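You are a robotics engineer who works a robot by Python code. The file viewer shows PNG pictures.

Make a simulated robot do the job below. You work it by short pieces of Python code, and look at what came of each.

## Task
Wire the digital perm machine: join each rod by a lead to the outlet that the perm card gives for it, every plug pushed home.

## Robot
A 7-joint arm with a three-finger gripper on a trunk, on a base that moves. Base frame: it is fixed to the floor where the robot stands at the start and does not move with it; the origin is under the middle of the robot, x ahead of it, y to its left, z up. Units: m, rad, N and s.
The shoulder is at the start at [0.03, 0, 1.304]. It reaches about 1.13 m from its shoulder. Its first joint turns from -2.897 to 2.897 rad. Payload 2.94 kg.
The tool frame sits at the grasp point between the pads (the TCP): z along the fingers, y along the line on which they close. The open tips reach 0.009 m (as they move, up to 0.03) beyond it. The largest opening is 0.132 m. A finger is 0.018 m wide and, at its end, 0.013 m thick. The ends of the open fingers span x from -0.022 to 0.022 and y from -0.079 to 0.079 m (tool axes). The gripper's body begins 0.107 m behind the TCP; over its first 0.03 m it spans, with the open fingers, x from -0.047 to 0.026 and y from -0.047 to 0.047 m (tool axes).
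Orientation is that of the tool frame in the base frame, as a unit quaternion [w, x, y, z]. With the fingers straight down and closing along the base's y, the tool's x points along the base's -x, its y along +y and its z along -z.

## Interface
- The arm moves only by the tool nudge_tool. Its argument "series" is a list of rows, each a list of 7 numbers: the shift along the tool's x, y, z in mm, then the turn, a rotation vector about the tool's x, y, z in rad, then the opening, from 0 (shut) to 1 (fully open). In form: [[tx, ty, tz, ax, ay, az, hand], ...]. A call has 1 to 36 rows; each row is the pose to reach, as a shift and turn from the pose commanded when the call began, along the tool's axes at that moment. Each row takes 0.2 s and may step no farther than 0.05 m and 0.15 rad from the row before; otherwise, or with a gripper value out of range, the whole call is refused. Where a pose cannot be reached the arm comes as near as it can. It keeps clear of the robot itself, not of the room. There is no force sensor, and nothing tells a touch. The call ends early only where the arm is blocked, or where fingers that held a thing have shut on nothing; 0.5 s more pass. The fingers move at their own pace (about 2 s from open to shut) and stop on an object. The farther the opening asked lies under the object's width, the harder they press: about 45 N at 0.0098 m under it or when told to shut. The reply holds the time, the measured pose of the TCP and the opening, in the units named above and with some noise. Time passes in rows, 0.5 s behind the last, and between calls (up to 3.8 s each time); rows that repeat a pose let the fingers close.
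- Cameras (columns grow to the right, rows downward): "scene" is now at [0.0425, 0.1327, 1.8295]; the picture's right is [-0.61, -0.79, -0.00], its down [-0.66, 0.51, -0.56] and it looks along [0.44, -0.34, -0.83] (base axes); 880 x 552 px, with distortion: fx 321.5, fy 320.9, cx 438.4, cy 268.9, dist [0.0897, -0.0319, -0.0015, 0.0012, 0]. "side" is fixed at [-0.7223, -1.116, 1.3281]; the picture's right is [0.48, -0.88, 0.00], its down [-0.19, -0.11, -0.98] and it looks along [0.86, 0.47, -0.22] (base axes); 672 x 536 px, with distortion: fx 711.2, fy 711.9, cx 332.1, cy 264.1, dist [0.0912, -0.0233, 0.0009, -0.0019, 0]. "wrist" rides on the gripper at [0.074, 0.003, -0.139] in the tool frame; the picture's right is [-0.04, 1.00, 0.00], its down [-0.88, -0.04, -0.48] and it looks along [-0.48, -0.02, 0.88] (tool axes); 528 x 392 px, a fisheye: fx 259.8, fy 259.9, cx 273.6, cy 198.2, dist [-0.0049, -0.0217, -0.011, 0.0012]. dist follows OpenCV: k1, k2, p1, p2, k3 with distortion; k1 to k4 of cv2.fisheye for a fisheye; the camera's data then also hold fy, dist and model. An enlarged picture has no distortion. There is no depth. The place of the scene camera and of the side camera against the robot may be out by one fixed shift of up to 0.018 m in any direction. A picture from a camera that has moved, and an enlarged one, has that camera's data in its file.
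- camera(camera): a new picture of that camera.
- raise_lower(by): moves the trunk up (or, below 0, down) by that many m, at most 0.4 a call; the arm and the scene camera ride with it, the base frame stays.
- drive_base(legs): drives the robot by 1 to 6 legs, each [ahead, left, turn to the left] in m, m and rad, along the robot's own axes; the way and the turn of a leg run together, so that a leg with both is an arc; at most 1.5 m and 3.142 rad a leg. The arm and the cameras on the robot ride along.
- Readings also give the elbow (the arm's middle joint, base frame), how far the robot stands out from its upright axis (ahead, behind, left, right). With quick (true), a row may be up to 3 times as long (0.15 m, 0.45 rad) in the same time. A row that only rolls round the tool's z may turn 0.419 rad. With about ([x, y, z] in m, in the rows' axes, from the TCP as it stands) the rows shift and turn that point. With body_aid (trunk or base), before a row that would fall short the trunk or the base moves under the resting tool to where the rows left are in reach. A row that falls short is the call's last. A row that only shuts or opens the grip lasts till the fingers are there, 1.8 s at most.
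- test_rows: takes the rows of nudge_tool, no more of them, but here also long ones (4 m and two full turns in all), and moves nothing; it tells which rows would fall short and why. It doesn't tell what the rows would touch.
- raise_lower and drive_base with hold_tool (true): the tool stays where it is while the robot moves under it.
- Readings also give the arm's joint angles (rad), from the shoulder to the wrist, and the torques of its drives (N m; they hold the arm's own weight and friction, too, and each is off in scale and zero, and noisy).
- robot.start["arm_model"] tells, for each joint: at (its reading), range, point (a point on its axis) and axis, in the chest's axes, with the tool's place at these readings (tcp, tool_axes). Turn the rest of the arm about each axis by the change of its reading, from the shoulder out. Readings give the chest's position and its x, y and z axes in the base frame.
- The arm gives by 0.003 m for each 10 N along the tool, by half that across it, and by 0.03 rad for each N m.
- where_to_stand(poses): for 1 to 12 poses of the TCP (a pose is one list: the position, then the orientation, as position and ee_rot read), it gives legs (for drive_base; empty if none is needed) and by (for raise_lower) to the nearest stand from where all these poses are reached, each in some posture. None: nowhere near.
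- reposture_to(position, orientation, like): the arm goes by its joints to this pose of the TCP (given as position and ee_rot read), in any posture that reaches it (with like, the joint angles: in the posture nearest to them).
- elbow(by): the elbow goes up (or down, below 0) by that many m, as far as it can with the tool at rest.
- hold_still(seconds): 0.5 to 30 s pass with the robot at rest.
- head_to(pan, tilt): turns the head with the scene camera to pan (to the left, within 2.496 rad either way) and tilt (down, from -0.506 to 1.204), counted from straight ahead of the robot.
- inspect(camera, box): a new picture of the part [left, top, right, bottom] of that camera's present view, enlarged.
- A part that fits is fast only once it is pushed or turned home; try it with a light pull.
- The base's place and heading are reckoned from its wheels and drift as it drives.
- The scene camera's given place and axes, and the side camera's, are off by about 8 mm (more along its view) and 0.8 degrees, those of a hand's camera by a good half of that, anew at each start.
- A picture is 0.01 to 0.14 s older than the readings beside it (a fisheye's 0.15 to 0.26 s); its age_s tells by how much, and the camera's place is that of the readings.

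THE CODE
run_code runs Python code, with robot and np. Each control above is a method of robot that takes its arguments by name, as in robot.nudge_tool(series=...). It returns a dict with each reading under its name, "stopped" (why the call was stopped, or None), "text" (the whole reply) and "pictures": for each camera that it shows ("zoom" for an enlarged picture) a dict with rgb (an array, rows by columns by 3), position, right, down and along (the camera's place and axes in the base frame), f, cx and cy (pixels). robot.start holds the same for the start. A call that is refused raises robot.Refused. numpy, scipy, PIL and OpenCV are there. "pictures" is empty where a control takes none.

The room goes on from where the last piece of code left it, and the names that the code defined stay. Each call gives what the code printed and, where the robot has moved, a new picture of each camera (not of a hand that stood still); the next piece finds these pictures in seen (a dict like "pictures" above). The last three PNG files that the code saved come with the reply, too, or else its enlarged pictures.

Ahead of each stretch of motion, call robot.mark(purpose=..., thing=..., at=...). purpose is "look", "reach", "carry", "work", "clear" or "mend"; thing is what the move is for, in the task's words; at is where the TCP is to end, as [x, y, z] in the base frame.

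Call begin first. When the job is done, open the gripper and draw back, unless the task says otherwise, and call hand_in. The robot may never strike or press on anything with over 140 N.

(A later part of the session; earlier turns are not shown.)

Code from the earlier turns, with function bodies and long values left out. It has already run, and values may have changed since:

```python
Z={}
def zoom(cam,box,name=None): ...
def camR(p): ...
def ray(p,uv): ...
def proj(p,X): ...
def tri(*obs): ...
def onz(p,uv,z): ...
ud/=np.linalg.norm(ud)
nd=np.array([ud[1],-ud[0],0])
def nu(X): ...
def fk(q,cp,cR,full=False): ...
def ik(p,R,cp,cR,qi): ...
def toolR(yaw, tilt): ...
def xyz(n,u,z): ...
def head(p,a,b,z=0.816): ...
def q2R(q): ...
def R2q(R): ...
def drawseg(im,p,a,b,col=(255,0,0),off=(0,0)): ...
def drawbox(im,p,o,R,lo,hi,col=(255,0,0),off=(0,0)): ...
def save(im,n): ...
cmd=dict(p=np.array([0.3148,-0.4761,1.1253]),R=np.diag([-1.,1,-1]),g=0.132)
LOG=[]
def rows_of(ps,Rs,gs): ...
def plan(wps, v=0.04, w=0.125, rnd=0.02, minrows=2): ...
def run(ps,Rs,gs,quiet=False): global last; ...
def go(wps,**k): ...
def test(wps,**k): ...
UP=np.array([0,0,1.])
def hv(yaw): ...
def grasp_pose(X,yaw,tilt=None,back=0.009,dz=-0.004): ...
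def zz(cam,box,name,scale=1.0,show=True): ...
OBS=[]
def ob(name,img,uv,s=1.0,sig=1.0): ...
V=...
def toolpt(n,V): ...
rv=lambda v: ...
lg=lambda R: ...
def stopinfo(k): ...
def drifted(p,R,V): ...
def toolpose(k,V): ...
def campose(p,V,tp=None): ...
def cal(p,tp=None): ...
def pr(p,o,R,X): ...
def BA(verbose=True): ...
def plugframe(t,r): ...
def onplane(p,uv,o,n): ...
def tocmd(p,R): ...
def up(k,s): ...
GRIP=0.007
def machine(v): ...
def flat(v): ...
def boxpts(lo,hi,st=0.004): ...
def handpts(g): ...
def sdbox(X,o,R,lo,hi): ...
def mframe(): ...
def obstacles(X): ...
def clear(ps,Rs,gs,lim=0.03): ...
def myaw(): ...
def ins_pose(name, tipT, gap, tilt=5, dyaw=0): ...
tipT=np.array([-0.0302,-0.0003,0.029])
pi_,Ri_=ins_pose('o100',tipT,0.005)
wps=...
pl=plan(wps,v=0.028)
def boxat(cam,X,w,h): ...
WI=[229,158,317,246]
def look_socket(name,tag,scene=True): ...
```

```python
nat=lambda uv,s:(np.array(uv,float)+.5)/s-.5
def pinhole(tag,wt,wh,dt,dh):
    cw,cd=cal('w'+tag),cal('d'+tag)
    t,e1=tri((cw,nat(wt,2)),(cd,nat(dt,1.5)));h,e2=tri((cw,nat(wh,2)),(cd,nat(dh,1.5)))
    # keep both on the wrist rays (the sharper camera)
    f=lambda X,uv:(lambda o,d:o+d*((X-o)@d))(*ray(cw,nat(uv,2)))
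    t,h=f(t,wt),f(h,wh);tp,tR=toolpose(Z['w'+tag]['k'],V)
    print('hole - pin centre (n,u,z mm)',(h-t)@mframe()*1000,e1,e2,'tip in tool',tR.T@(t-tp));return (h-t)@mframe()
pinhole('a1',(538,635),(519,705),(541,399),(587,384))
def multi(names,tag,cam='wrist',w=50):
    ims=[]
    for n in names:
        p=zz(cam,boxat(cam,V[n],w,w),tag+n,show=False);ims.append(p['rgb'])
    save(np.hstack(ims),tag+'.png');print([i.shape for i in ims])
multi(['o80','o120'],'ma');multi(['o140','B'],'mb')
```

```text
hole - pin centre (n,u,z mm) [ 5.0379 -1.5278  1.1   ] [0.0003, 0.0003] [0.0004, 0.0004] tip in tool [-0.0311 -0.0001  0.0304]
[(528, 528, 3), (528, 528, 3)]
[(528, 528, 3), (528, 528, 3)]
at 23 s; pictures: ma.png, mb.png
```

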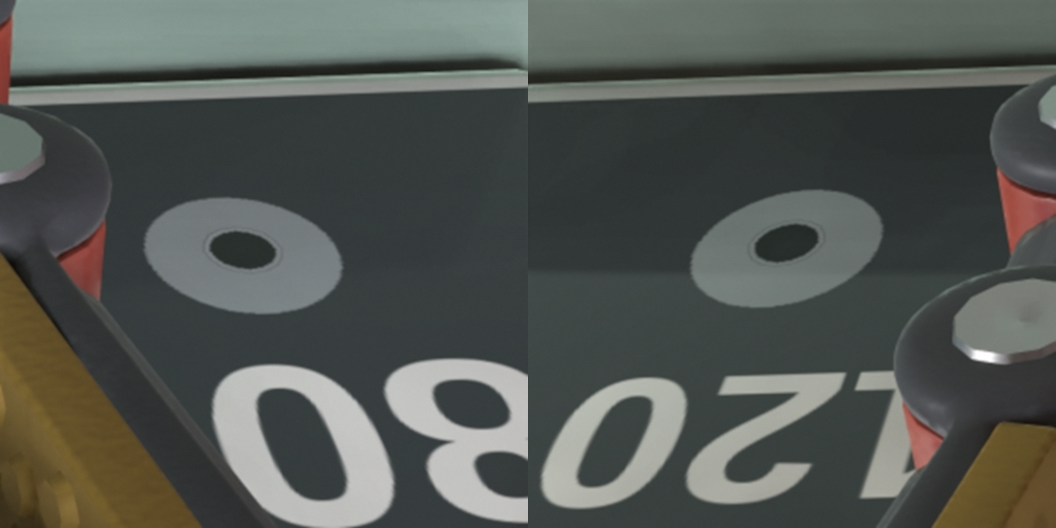

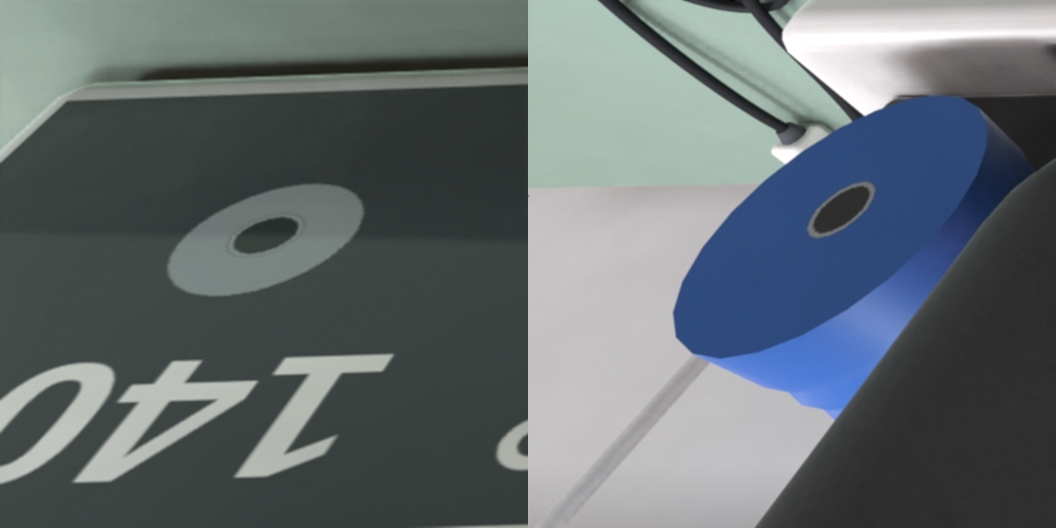

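```python
ob('o80','mao80',(242.5,249.5));ob('o120','mao120',(786.5-528,243));ob('o140','mbo140',(266,235.5));ob('B','mbB',(841-528,210));ob('o100','wa1',(519,705),2)
ob('o100','da1',(587,384),1.5,2);ob('o120','da1',(896,491),1.5,2);ob('cardTL','sa1',(404,371),1,3)
V['H_1']=tipT.copy();ob('H_1','wa1',(538,635),2);ob('H_1','da1',(541,399),1.5,3);ob('H_1','s6',(386,650),1.3,1.5);ob('H_1','s5',(304,378),1,1.5)
for n,uv in dict(T_sTFp=(445,308),T_sTRp=(572,292),T_sBFp=(446.5,418),T_sBRp=(569,402)).items(): ob(n,'s6',uv,1.3,1.5)
SG=BA()
tp,tR=toolpose(5,V);print((V['o100']-tp-tR@V['H_1'])@mframe()*1000,myaw(),'tool yaw/tilt err',np.degrees(lg(tR@toolR(myaw(),5).T)@mframe()))
```

```text
rms 0.7053091186534423
  out cardTL sa1 [-7.0501 -0.6648]
wrist [ 0.0016  0.0015 -0.0073  0.0016 -0.0028 -0.    ] +- [0.3 0.4 0.7 1.7 1.6 1. ]
scene [-0.0033 -0.008   0.0021  0.0025  0.0024  0.002 ] +- [1.6 1.7 1.6 1.6 1.5 1.2]
side [ 0.0096  0.013   0.0022  0.0045  0.0041 -0.0048] +- [2.1 1.8 3.3 1.  1.3 1.5]
scene0 [-0.0013 -0.0003  0.0013  0.     -0.001  -0.0027] +- [1.1 0.9 0.9 1.1 1.1 1.7]
drift [-0.0017  0.001   0.0006] +- [1.3 1.2 1.9]
coff [ 0.0007 -0.0002  0.0012  0.0007  0.0025 -0.0011] +- [0.5 0.5 0.5 1.4 1.5 1.4]
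fing [0.0091 0.0131 0.0137 0.0288 0.0664 0.0086] +- [0.1 0.1 0.1 0.6 0.2 0.5]
kn [0.0106 0.0124 0.0286] +- [0.2 0.2 0.3]
scr [ 0.0171  0.0462 -0.1604 -0.1204] +- [0.1 0.4 0.7 0.7]
R [0.7415 0.271  0.9493] +- [0.7 0.6 0.9]
o80 [0.743  0.4002 0.8395] +- [0.8 0.6 0.9]
Y [0.7428 0.4006 0.9494] +- [0.8 0.7 0.9]
G [0.7421 0.3359 0.9494] +- [0.7 0.6 0.9]
A1t [0.8307 0.1172 0.8075] +- [0.9 0.7 0.9]
o100 [0.7424 0.3355 0.8396] +- [0.7 0.6 0.9]
cardTL [0.6141 0.316  0.995 ] +- [1.5 0.8 2. ]
B [0.7409 0.2063 0.9493] +- [0.7 0.6 0.9]
('st', 'S0') [ 0.0008  0.0003 -0.0003 -0.0027 -0.0018 -0.0004] +- [0.9 0.8 0.6 2.  1.9 2.4]
B1t [ 0.6937 -0.0867  0.8074] +- [0.7 0.6 0.8]
D2r [ 0.4661 -0.1188  0.8074] +- [0.6 0.5 0.8]
D1t [ 0.5141 -0.0822  0.8075] +- [0.5 0.5 0.8]
o140 [0.7412 0.2059 0.8395] +- [0.7 0.6 0.9]
o120 [0.7418 0.2707 0.8395] +- [0.7 0.6 0.9]
D1r [ 0.5058 -0.1263  0.8074] +- [0.5 0.5 0.8]
A2t [0.8257 0.078  0.8076] +- [0.9 0.7 0.9]
B2t [ 0.6976 -0.1258  0.8075] +- [0.7 0.6 0.8]
cardTR [0.5682 0.0604 0.9948] +- [0.7 0.7 1.4]
('st', 0) [-0.0002  0.0004 -0.0003 -0.0007  0.0016  0.0004] +- [0.5 0.4 0.5 1.5 1.4 1.5]
('st', 'S1') [ 0.0015 -0.      0.0001 -0.0007  0.0038  0.    ] +- [0.7 0.6 0.6 2.  1.9 1.8]
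('st', 2) [-0.0007 -0.0004  0.0005  0.001  -0.0005  0.0023] +- [0.5 0.5 0.6 2.  1.7 2.2]
cardBR [0.5954 0.056  0.8021] +- [0.8 0.7 0.9]
('st', 4) [-0.0019 -0.0003 -0.0019 -0.0007 -0.003   0.0006] +- [0.6 0.5 0.7 1.7 1.6 1.9]
H_1 [-0.0297 -0.      0.0282] +- [0.3 0.1 0.7]
('st', 5) [-0.0003  0.0002  0.0006  0.0002 -0.0017  0.0026] +- [0.6 0.6 0.6 1.9 2.  1.9]
[ 5.3014 -1.5317  0.7096] -20.606452239709903 tool yaw/tilt err [-0.1225  0.1068 -0.0069]
at 23 s; pictures: none, as the robot has not moved
```

```python
OBS[:]=[o for o in OBS if o[1]!='sa1']
def push(name,d,over=0.0025,what=None):
    F=mframe();d=np.array(d)/1000;a=cmd['p']+F@np.array([0,d[1],d[2]]);L=d[0]+0.0075+over
    robot.mark(purpose='work',thing=what or 'plug, pushed home',at=(a+F[:,0]*L).tolist())
    ps=[a,a+F[:,0]*0.0005]+[a+F[:,0]*L*t for t in(0.17,0.36,0.56,0.76,0.92,1,1)]
    return run(ps,[cmd['R']]*len(ps),[cmd['g']]*len(ps))
r=push('o100',(5.2,-1.5,0.8),what='plug into the 100 degree outlet')
```

```text
6 rows 9 stop None pos [0.7888, 0.0711, 0.8654] dp(nuz mm) [-1.6  2.1  1. ] dr [ 0.002  0.009 -0.001] g 0.0152 
   q [-0.168, 0.81, 0.585, 1.157, -0.079, 0.52, 0.593] tau [3.05, -35.85, -22.39, -12.73, -1.15, -1.58, 0.38]
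at 25 s; pictures: scene, wrist, side
```

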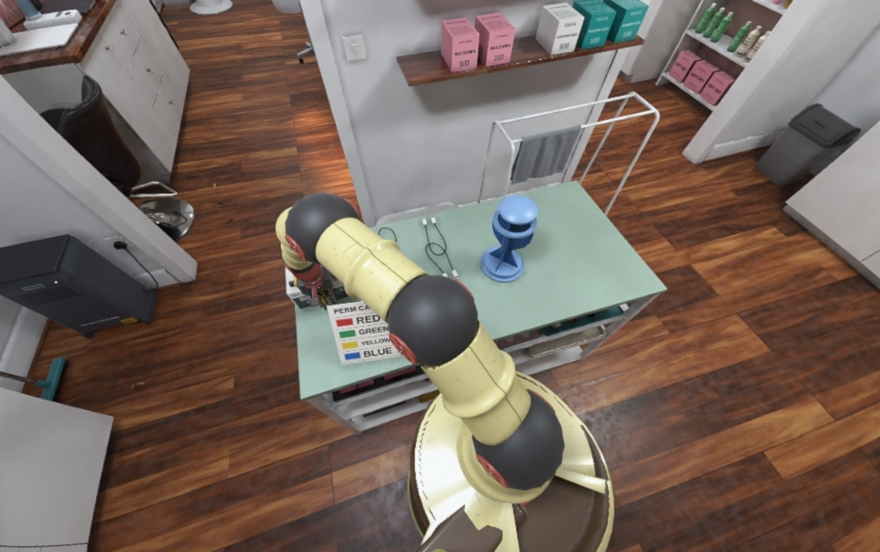

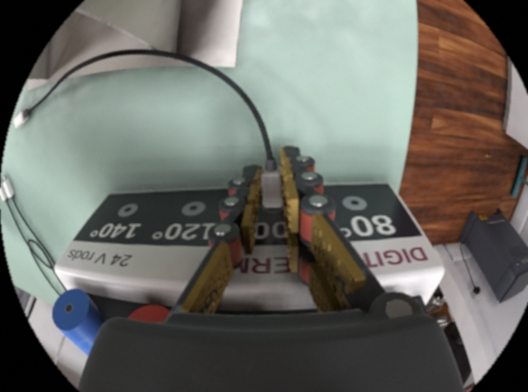

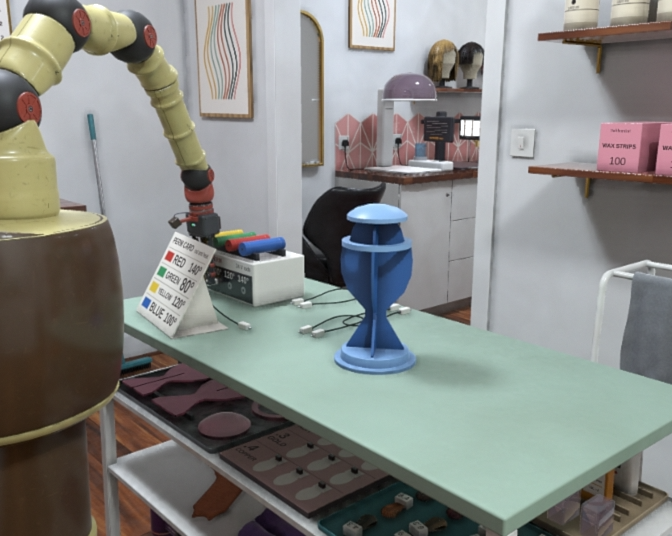

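```python
look_socket('o100','a2',False)
```

```text
at 25 s; pictures: wa2.png, da2.png
```

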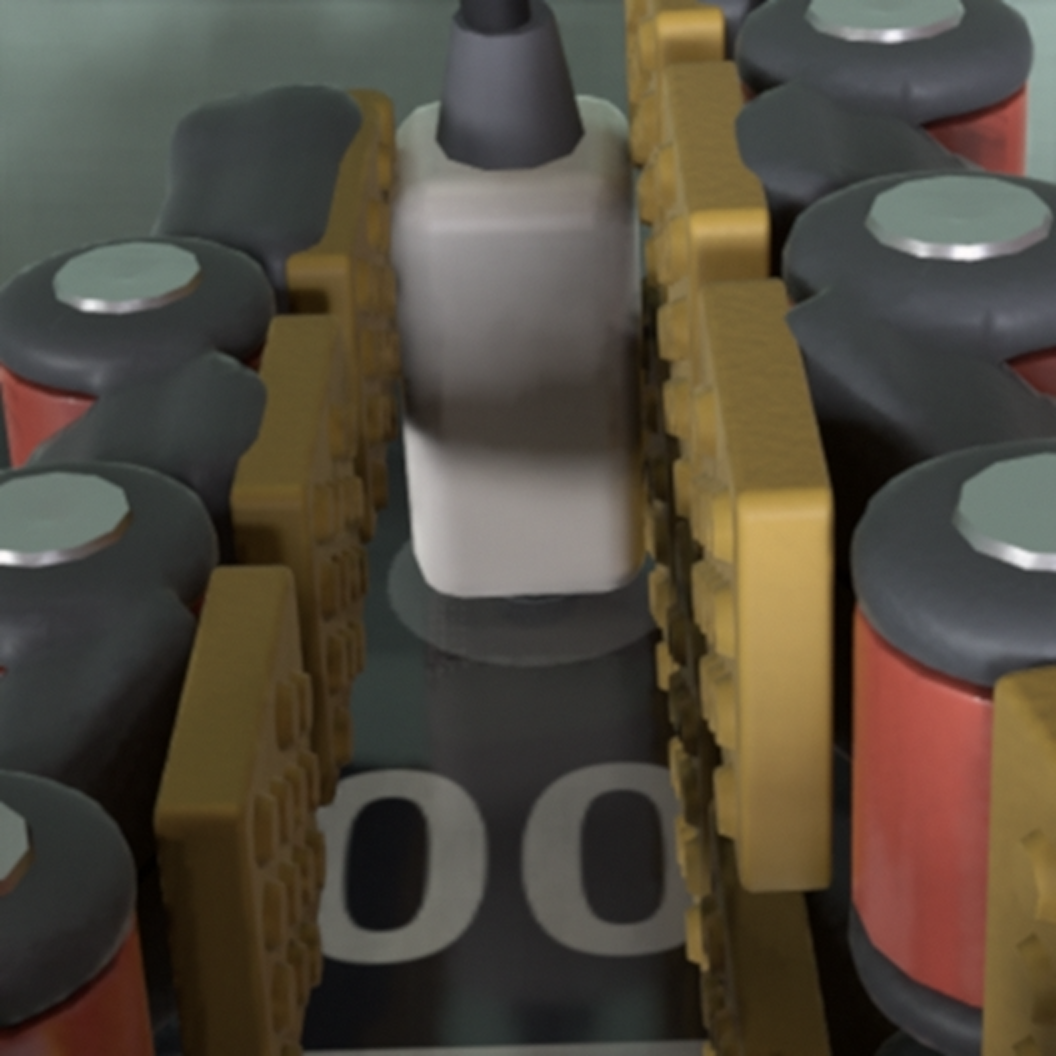

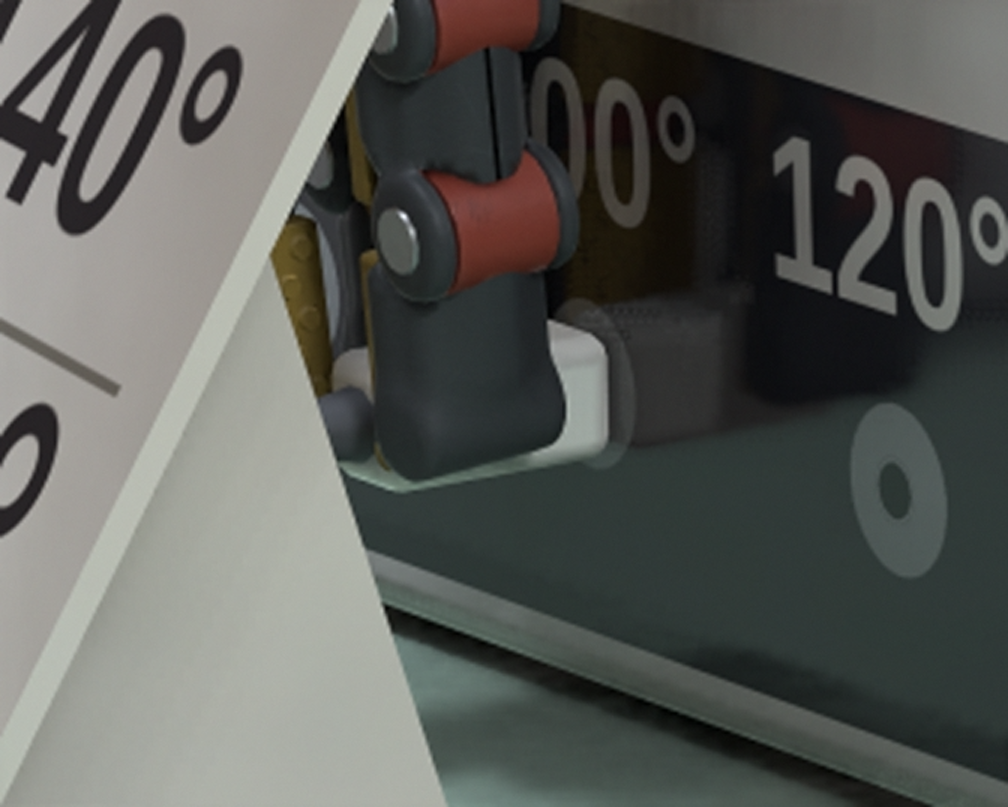

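```python
CP=np.array([0.0895,-0.0345,1.303]);CR=np.eye(3)
def force(k,k0):
    q=np.array(LOG[k]['r']['joint angles']);p,R,pts,axs=fk(q,CP,CR,True);X=p+R@np.array([-0.025,0,0.028])
    J=np.array([np.cross(a,X-o) for a,o in zip(axs,pts)]);dt=np.array(LOG[k]['r']['joint torques'])-LOG[k0]['r']['joint torques']
    w=1/np.array([.6,.8,.6,.5,.08,.1,.08]);F=np.linalg.lstsq(J*w[:,None],dt*w,rcond=None)[0]
    return (F@mframe()).round(1)
print(force(6,5))
def gapof(tag,wt,wh,H):
    cw=cal('w'+tag);tp,tR=toolpose(Z['w'+tag]['k'],V);z=(tp+tR@H)[2]
    return (onz(cw,nat(wh,2),z)-onz(cw,nat(wt,2),z))@mframe()*1000+[7.5,0,0]
print(gapof('a2',(538,635),(538,570),V['H_1']))
def shift(dn,du=0,dz=0,n=3,g=None):
    d=mframe()@np.array([dn,du,dz])/1000;ps=[cmd['p']+d*(i+1)/n for i in range(n)]
    return run(ps,[cmd['R']]*n,[cmd['g'] if g is None else g]*n)
r=shift(4);print(force(7,5))
```

```text
[ 8.3 -2.9 -2.4]
[2.2027 0.2412 0.    ]
7 rows 3 stop None pos [0.7898, 0.0703, 0.8656] dp(nuz mm) [-4.4  1.7  1.2] dr [ 0.003  0.013 -0.001] g 0.0152 
   q [-0.166, 0.819, 0.579, 1.148, -0.075, 0.531, 0.588] tau [6.28, -36.32, -25.18, -16.48, -1.69, -2.97, 0.38]
[14.9 -3.6 -3.8]
at 25 s; pictures: scene, wrist, side
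```

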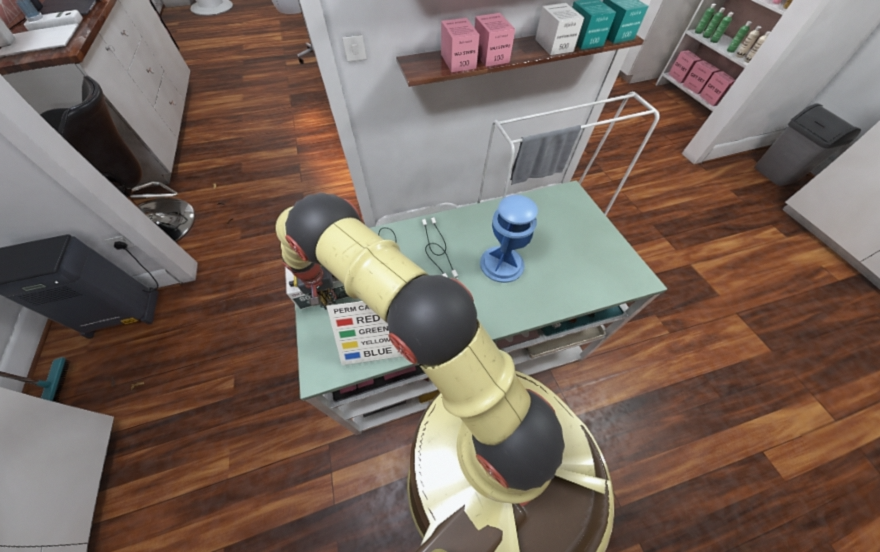

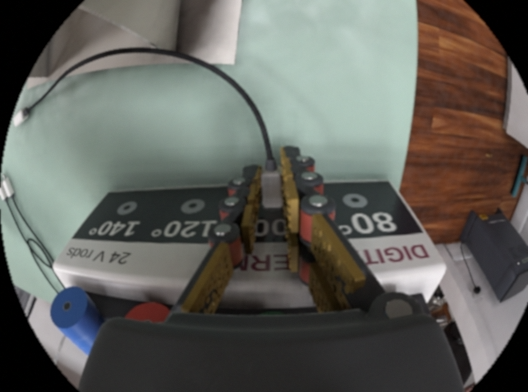

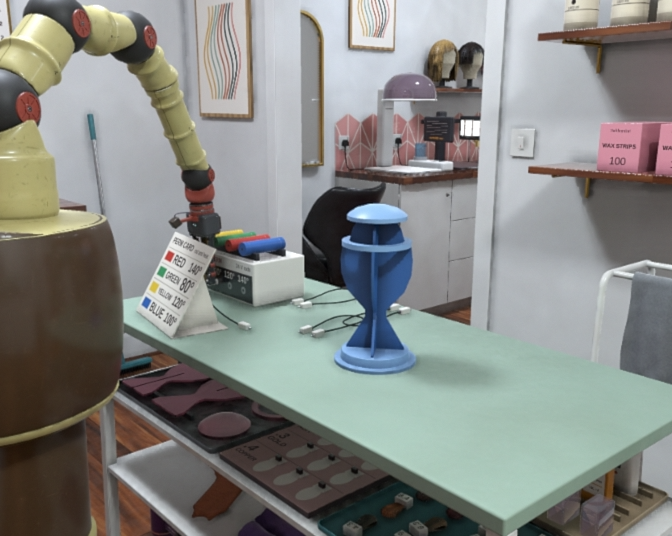

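```python
look_socket('o100','a3',False)
```

```text
at 25 s; pictures: wa3.png, da3.png
```

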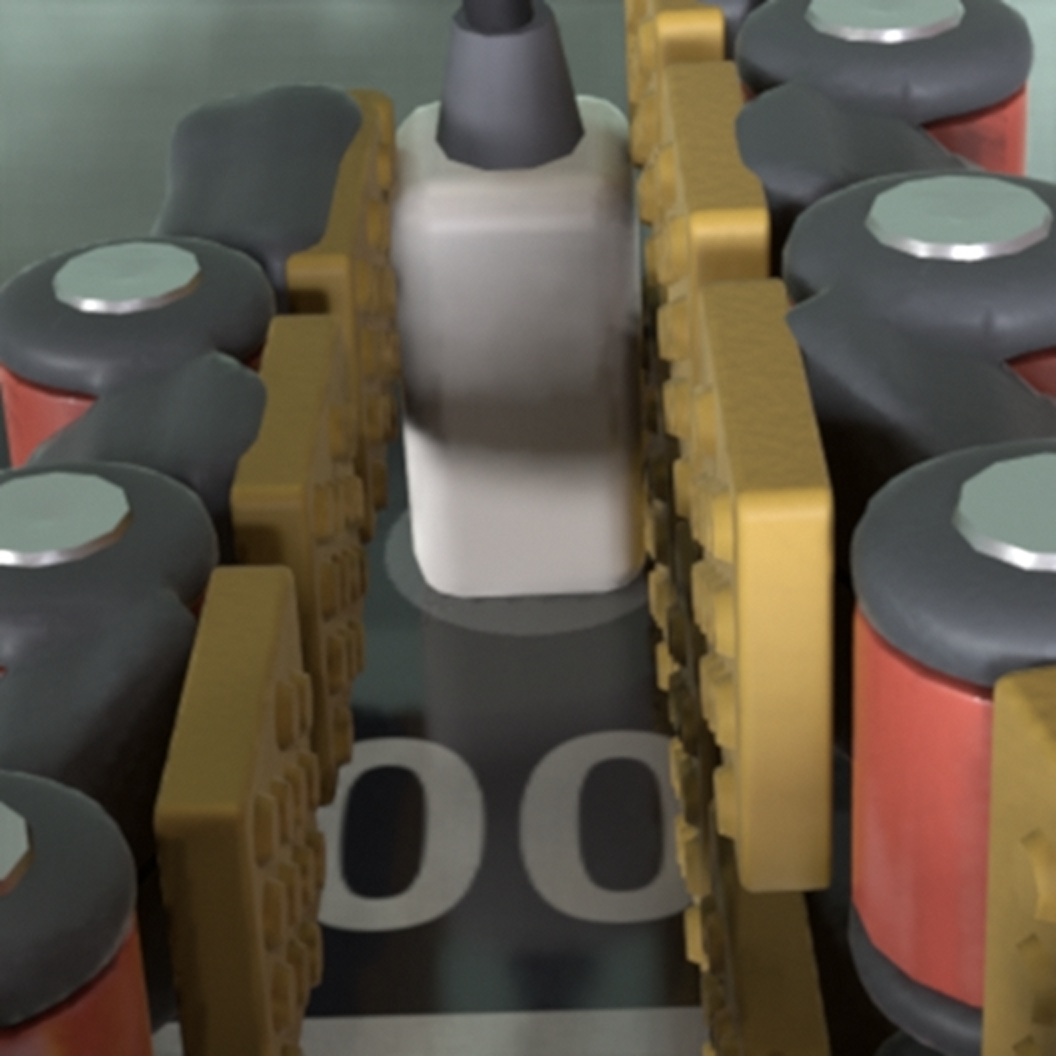

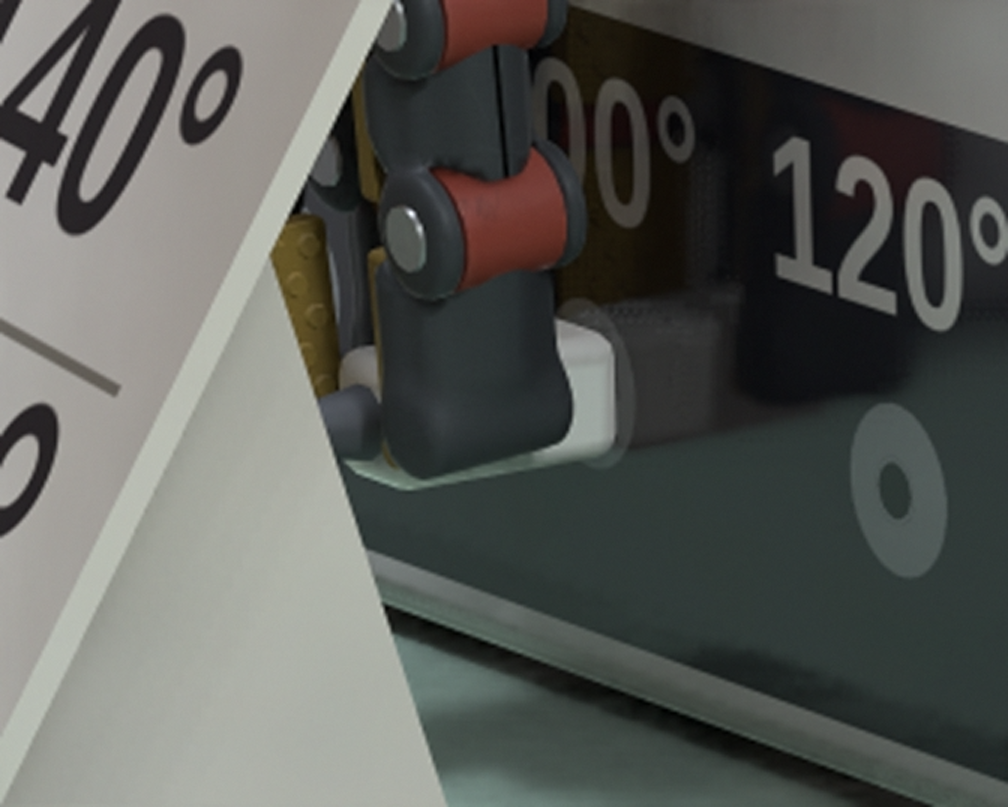

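```python
robot.mark(purpose='work',thing='light pull on the plug in the 100 degree outlet',at=(cmd['p']-nd*0.009).tolist())
r=shift(-9,n=4);print(force(8,5))
```

```text
8 rows 4 stop None pos [0.7895, 0.0704, 0.8653] dp(nuz mm) [4.3 1.6 0.9] dr [ 0.003  0.005 -0.003] g 0.0152 
   q [-0.171, 0.799, 0.592, 1.166, -0.087, 0.504, 0.604] tau [-0.73, -33.78, -19.58, -8.77, -0.23, 0.74, 0.31]
[-2.4 -2.1  1.5]
at 26 s; pictures: scene, wrist, side
```

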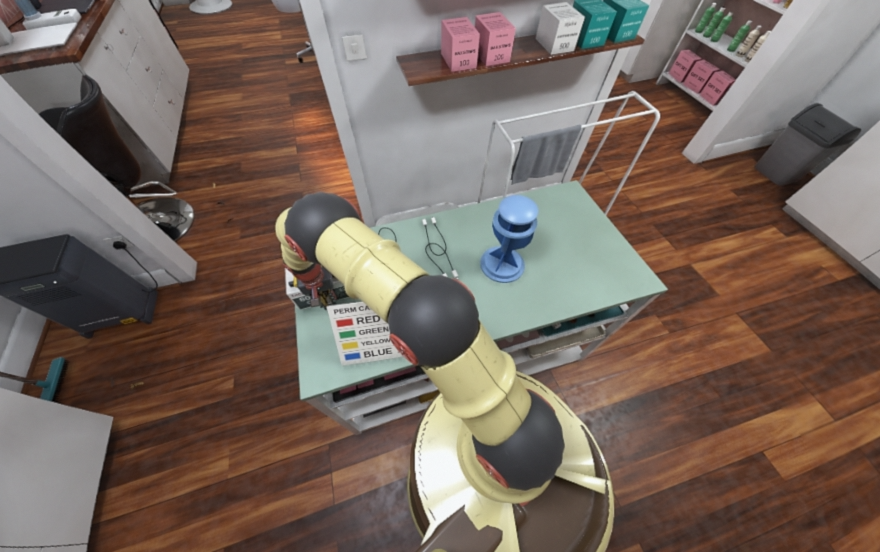

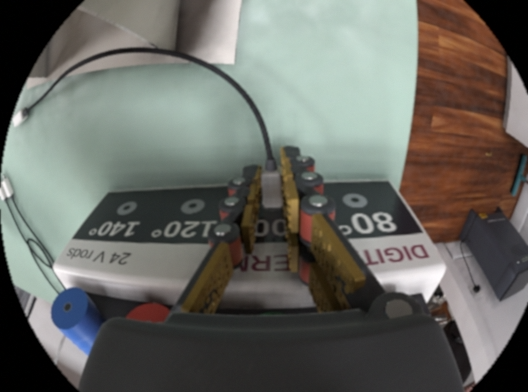

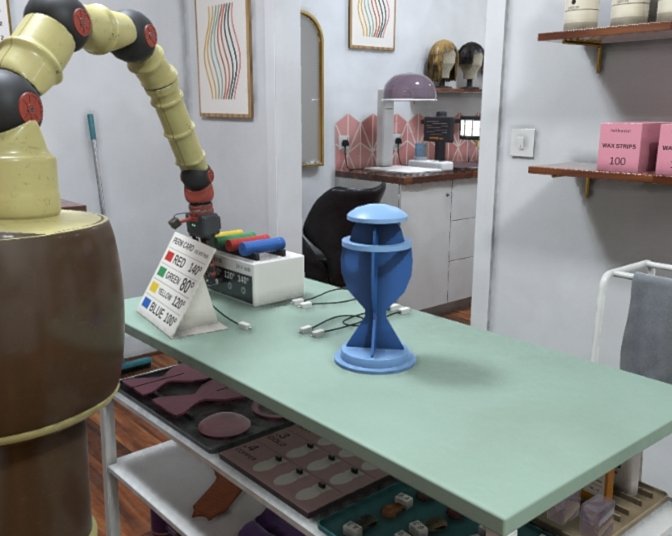

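```python
look_socket('o100','a4',False)
```

```text
at 26 s; pictures: wa4.png, da4.png
```

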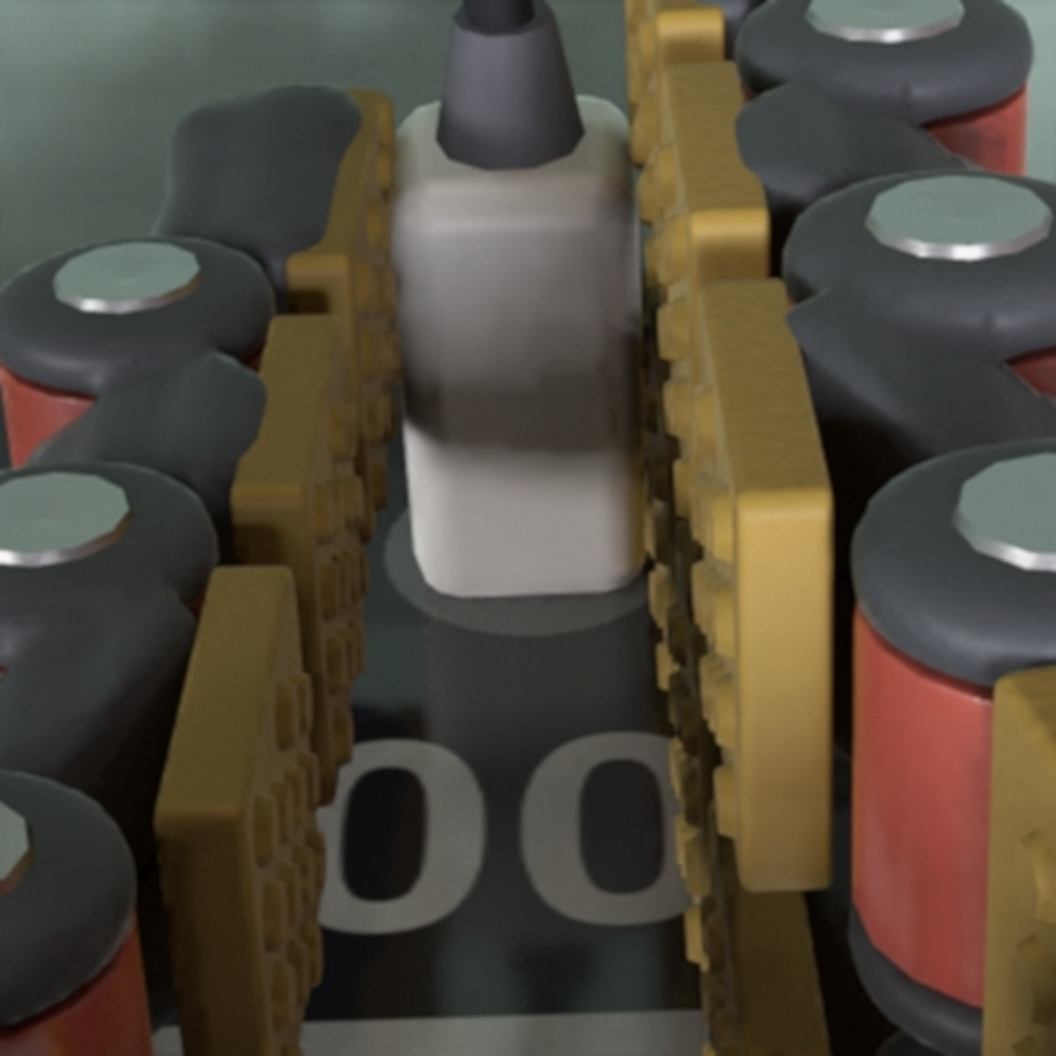

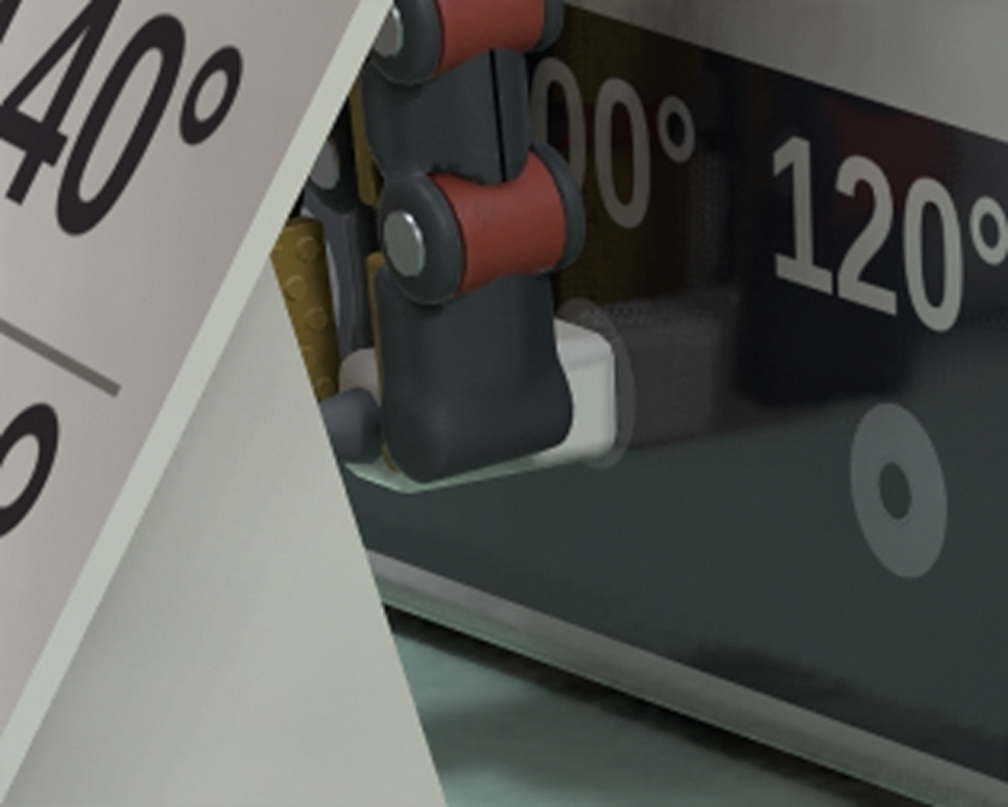

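```python
c=cal('w2a');a=onz(c,nat((712,374),2),0.8075);b=onz(c,nat((553,385),2),0.8075);print('A2 yaw',np.degrees(np.arctan2(*(a-b)[1::-1])),np.linalg.norm(a-b))
c=cal('s3');a=onz(c,(841,242),0.8075);b=onz(c,(833,182),0.8075);print('A2 yaw',np.degrees(np.arctan2(*(a-b)[1::-1])),np.linalg.norm(a-b))
HT=np.array([-0.0310,0,0.0280])   # wanted place of the pin's tip centre in the tool
def gpose(tip,yaw,tilt=5):
    R=toolR(yaw,tilt);h=HT+np.array([0,0,0.031*np.radians(tilt-5)]);return tocmd(np.array([tip[0],tip[1],0.8075])-R@h,R)
gp,gR=gpose(V['A2t'],153.3)
OPEN=0.027
robot.mark(purpose='clear',thing='plug in the 100 degree outlet',at=(cmd['p']+UP*0.14).tolist())
r=run([cmd['p']],[cmd['R']],[OPEN])
wps=[(cmd['p']+UP*0.03-nd*0.004+ud*0.0005,None,None),(cmd['p']+UP*0.15-nd*0.02+ud*0.003,None,None),(xyz(0.72,0.24,1.07),toolR(35,3),None),(xyz(0.82,0.10,1.03),toolR(125,4),None),(gp+UP*0.11,gR,None),(gp+UP*0.035,gR,None)]
pl=plan(wps,v=0.038,w=0.14);clear(*pl);test(wps,v=0.038,w=0.14)
```

```text
A2 yaw 153.06107159386283 0.044758363791250456
A2 yaw 152.4752050917556 0.045584837830831074
9 rows 1 stop None pos [0.7876, 0.0685, 0.8652] dp(nuz mm) [ 3.1 -0.8  0.8] dr [ 0.001  0.004 -0.001] g 0.027 
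   q [-0.173, 0.798, 0.593, 1.169, -0.093, 0.503, 0.609] tau [-1.52, -34.45, -20.43, -10.14, -0.26, -0.19, 0.34]
clearance {'body-rodY': (27.4, 0), 'body-rodG': (21.5, 0), 'body-rodR': (23.5, 0), 'palm-rodG': (28.4, 0), 'cam-card': (16.9, 0), 'fing-box': (5.0, 0), 'fing-rodY': (20.8, 0), 'fing-rodG': (11.5, 0), 'fing-rodR': (27.7, 0)}
30 every row is in reach
at 27 s; pictures: scene, wrist, side
```

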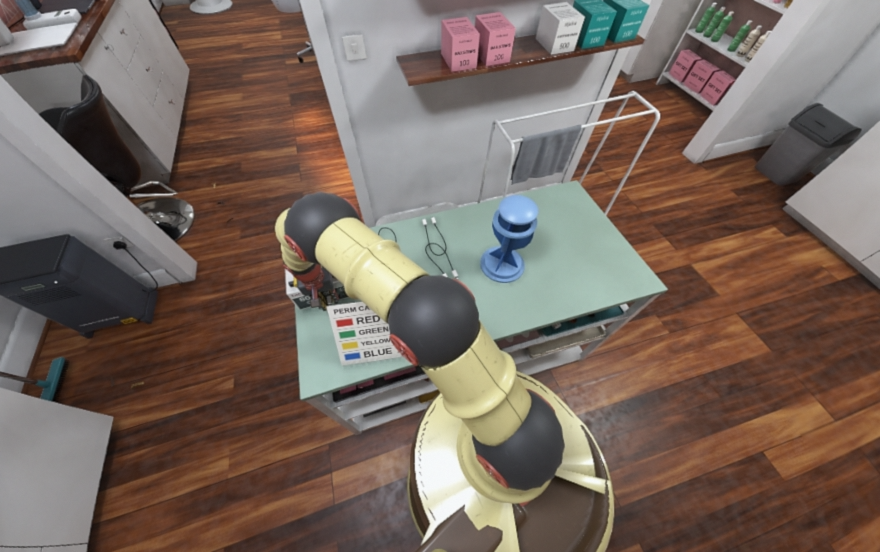

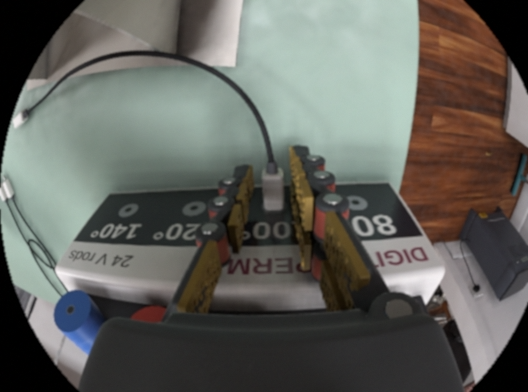

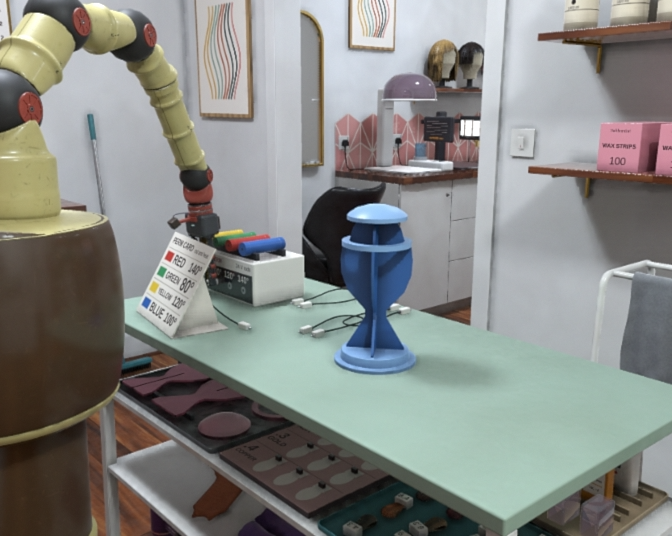

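```python
_plan=plan
def plan(wps,settle=True,**k):
    ps,Rs,gs=_plan(wps,**k)
    if settle and len(ps)>1:   # ease the last millimetre so that the wrist picture is of a resting hand
        t=0.92;ps.insert(-1,ps[-2]*(1-t)+ps[-1]*t);Rs.insert(-1,Rs[-2]@rv(t*lg(Rs[-2].T@Rs[-1])));gs.insert(-1,gs[-1])
    return ps,Rs,gs
zz('wrist',WI,'wa5',2)
gp,gR=gpose(V['A2t'],153.0)
wps=[(cmd['p']+UP*0.03-nd*0.004+ud*0.0005,None,None),(cmd['p']+UP*0.07-nd*0.012+ud*0.002,None,None),(cmd['p']+UP*0.16-nd*0.025,toolR(-2,4),None),(xyz(0.72,0.24,1.06),toolR(50,3),None),(xyz(0.82,0.10,1.03),toolR(115,4),None),(gp+UP*0.08,gR,None),(gp+UP*0.035,gR,None)]
pl=plan(wps,v=0.04,w=0.143);b=clear(*pl);assert min(v[0] for v in b.values())>0.004
robot.mark(purpose='reach',thing='plug of the second lead',at=gp.tolist())
r=run(*pl)
WH=[226,128,314,216]
zz('wrist',WH,'wb0',2);zz('side',boxat('side',V['A2t']+UP*0.02+nd*0.02,60,48),'db0',1.5)
```

```text
clearance {'body-rodY': (27.4, 0), 'body-rodG': (21.6, 0), 'body-rodR': (23.5, 0), 'palm-rodG': (28.4, 0), 'cam-card': (16.9, 0), 'fing-box': (5.1, 0), 'fing-rodY': (20.9, 0), 'fing-rodG': (11.6, 0), 'fing-rodR': (27.7, 0)}
10 rows 28 stop None pos [0.8343, -0.2262, 0.8685] dp(nuz mm) [ 3.2 -0.2  2. ] dr [ 0.002 -0.001 -0.003] g 0.027 
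   q [0.271, 1.072, 0.403, 0.845, 0.026, 0.897, -2.958] tau [-1.57, -39.15, -22.04, -12.18, -0.2, 0.21, 0.4]
at 34 s; pictures: scene, wrist, side, wa5.png, wb0.png, db0.png
```

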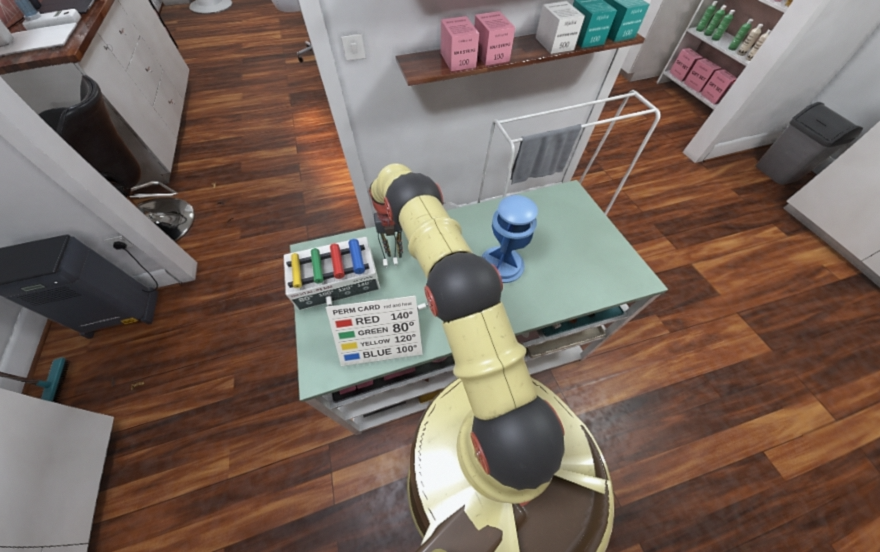

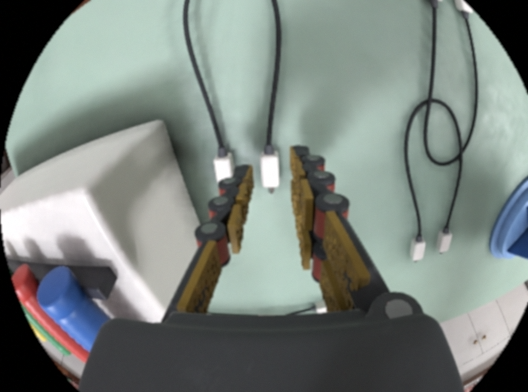

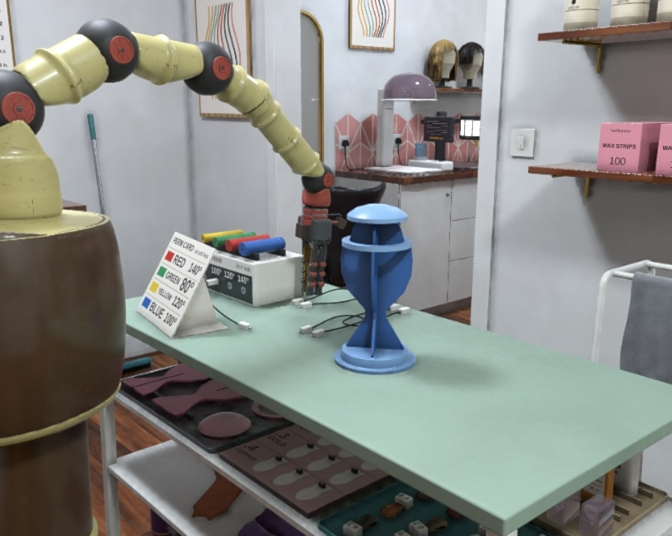

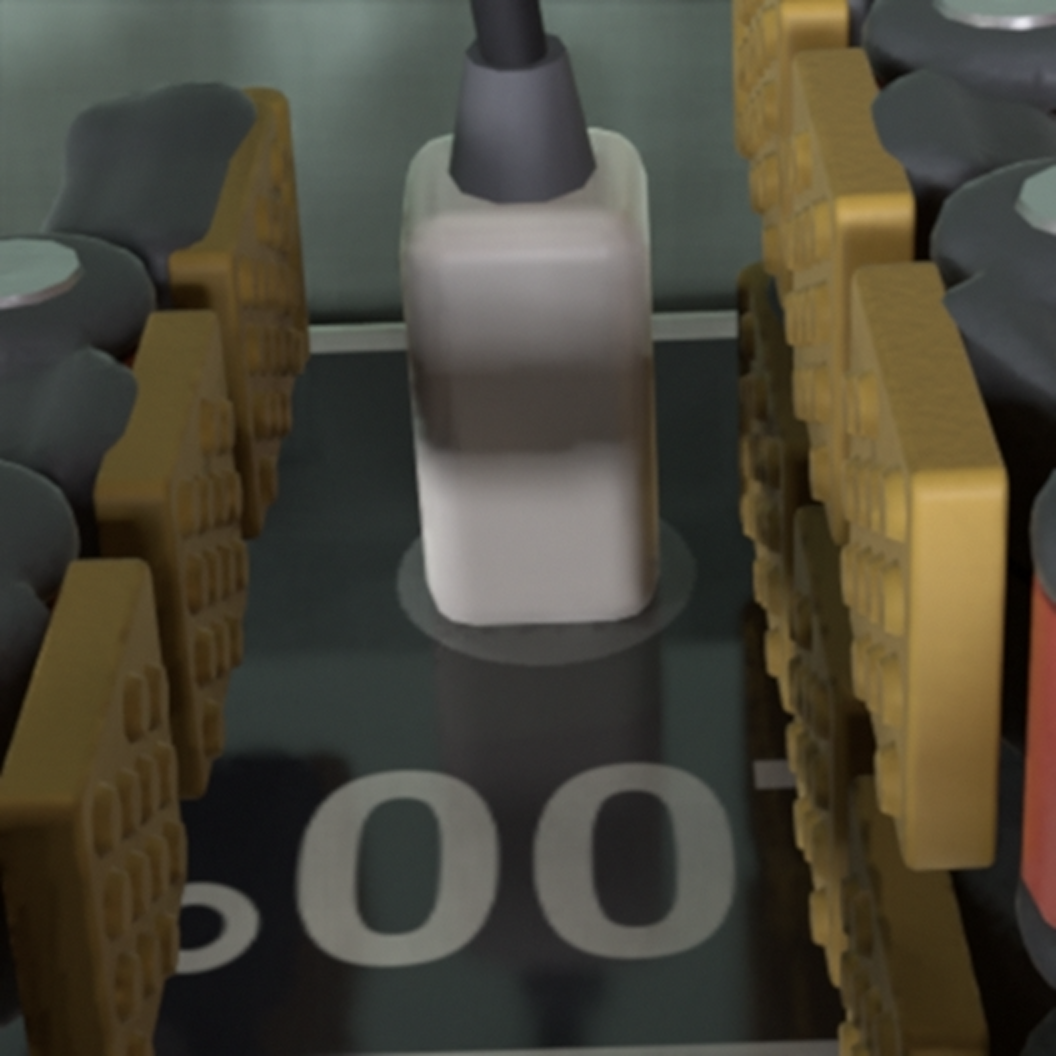

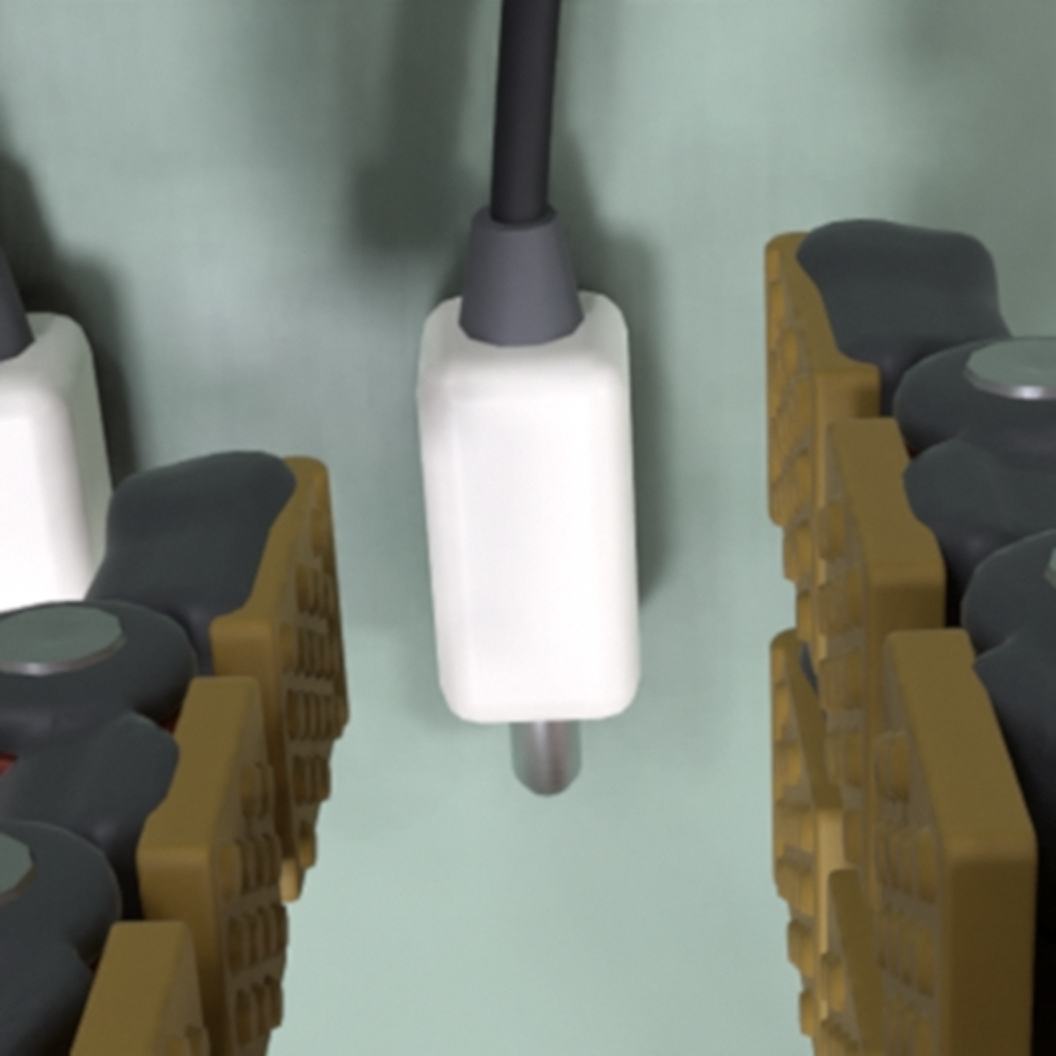

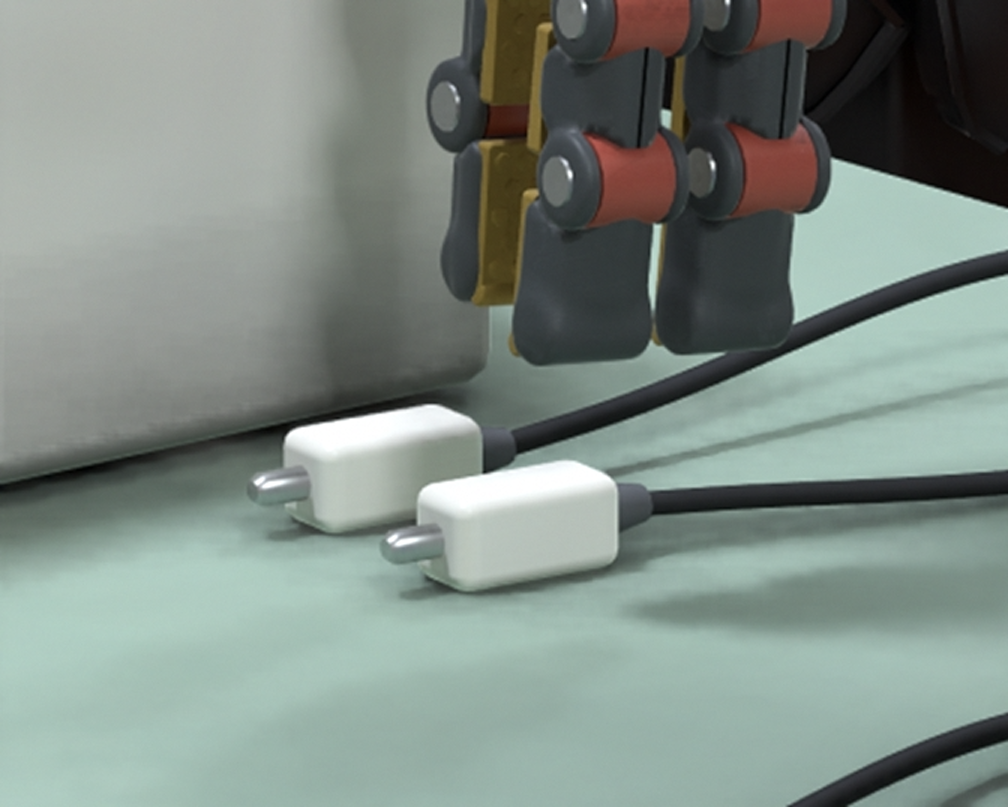

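```python
def est(k,a=0.6):
    L=LOG[k];dp=a*L['dp']+(1-a)*(V['coff'][:3]+nd*0.0015);dr=0.4*L['dr']+0.6*V['coff'][3:]
    return L['p']+dp,rv(dr)@L['R']
def seeplug(img,t,rl,tilt=5):
    k=Z[img]['k'];tp=est(k);c=cal(img,tp);a=onz(c,nat(t,2),0.8075);b=onz(c,nat(rl,2),0.8075);yaw=np.degrees(np.arctan2(*(a-b)[1::-1]))
    R=toolR(yaw,tilt);h=HT+np.array([0,0,0.031*np.radians(tilt-5)]);p=a-R@h
    pc=p-(tp[0]-LOG[k]['p']);Rc=LOG[k]['R']@tp[1].T@R
    print('tip',nu(a),'yaw',round(yaw,2),'len',round(np.linalg.norm(a-b),4),'move (tool mm)',(toolR(yaw,0).T@(pc-cmd['p'])*1000).round(1),np.degrees(lg(cmd['R'].T@Rc)).round(1))
    return pc,Rc
def grab(pc,Rc):
    ps,Rs,gs=plan([(pc,Rc,None)],v=0.025)
    return run(ps+[pc],Rs+[Rc],gs+[GRIP])
pc,Rc=seeplug('wb0',(547,763),(521,213))
zz('wrist',[395,190,483,278],'wbB',show=False);zz('scene',[400,290,448,320],'sDt',show=False);zz('side',[205,268,265,336],'dDt',show=False)
assert np.linalg.norm((pc-cmd['p'])[:2])<0.005
r=grab(pc,Rc)
zz('wrist',WI,'wb1',2);zz('side',boxat('side',V['A2t']+UP*0.02+nd*0.02,60,48),'db1',1.5);save(Z['dDt']['rgb'],'dDt.png')
```

```text
tip [0.8263 0.0804 0.8075] yaw 152.39 len 0.0452 move (tool mm) [-1.8 -2.  35.5] [-0.  -0.1  0.6]
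11 rows 6 stop None pos [0.8334, -0.2219, 0.8323] dp(nuz mm) [2.4 1.3 1.3] dr [ 0.006  0.001 -0.003] g 0.0151 
   q [0.267, 1.143, 0.396, 0.803, 0.03, 0.881, -2.95] tau [-1.03, -39.17, -21.59, -11.87, -0.12, 0.23, 0.26]
at 37 s; pictures: scene, wrist, side, wb1.png, db1.png, dDt.png
```

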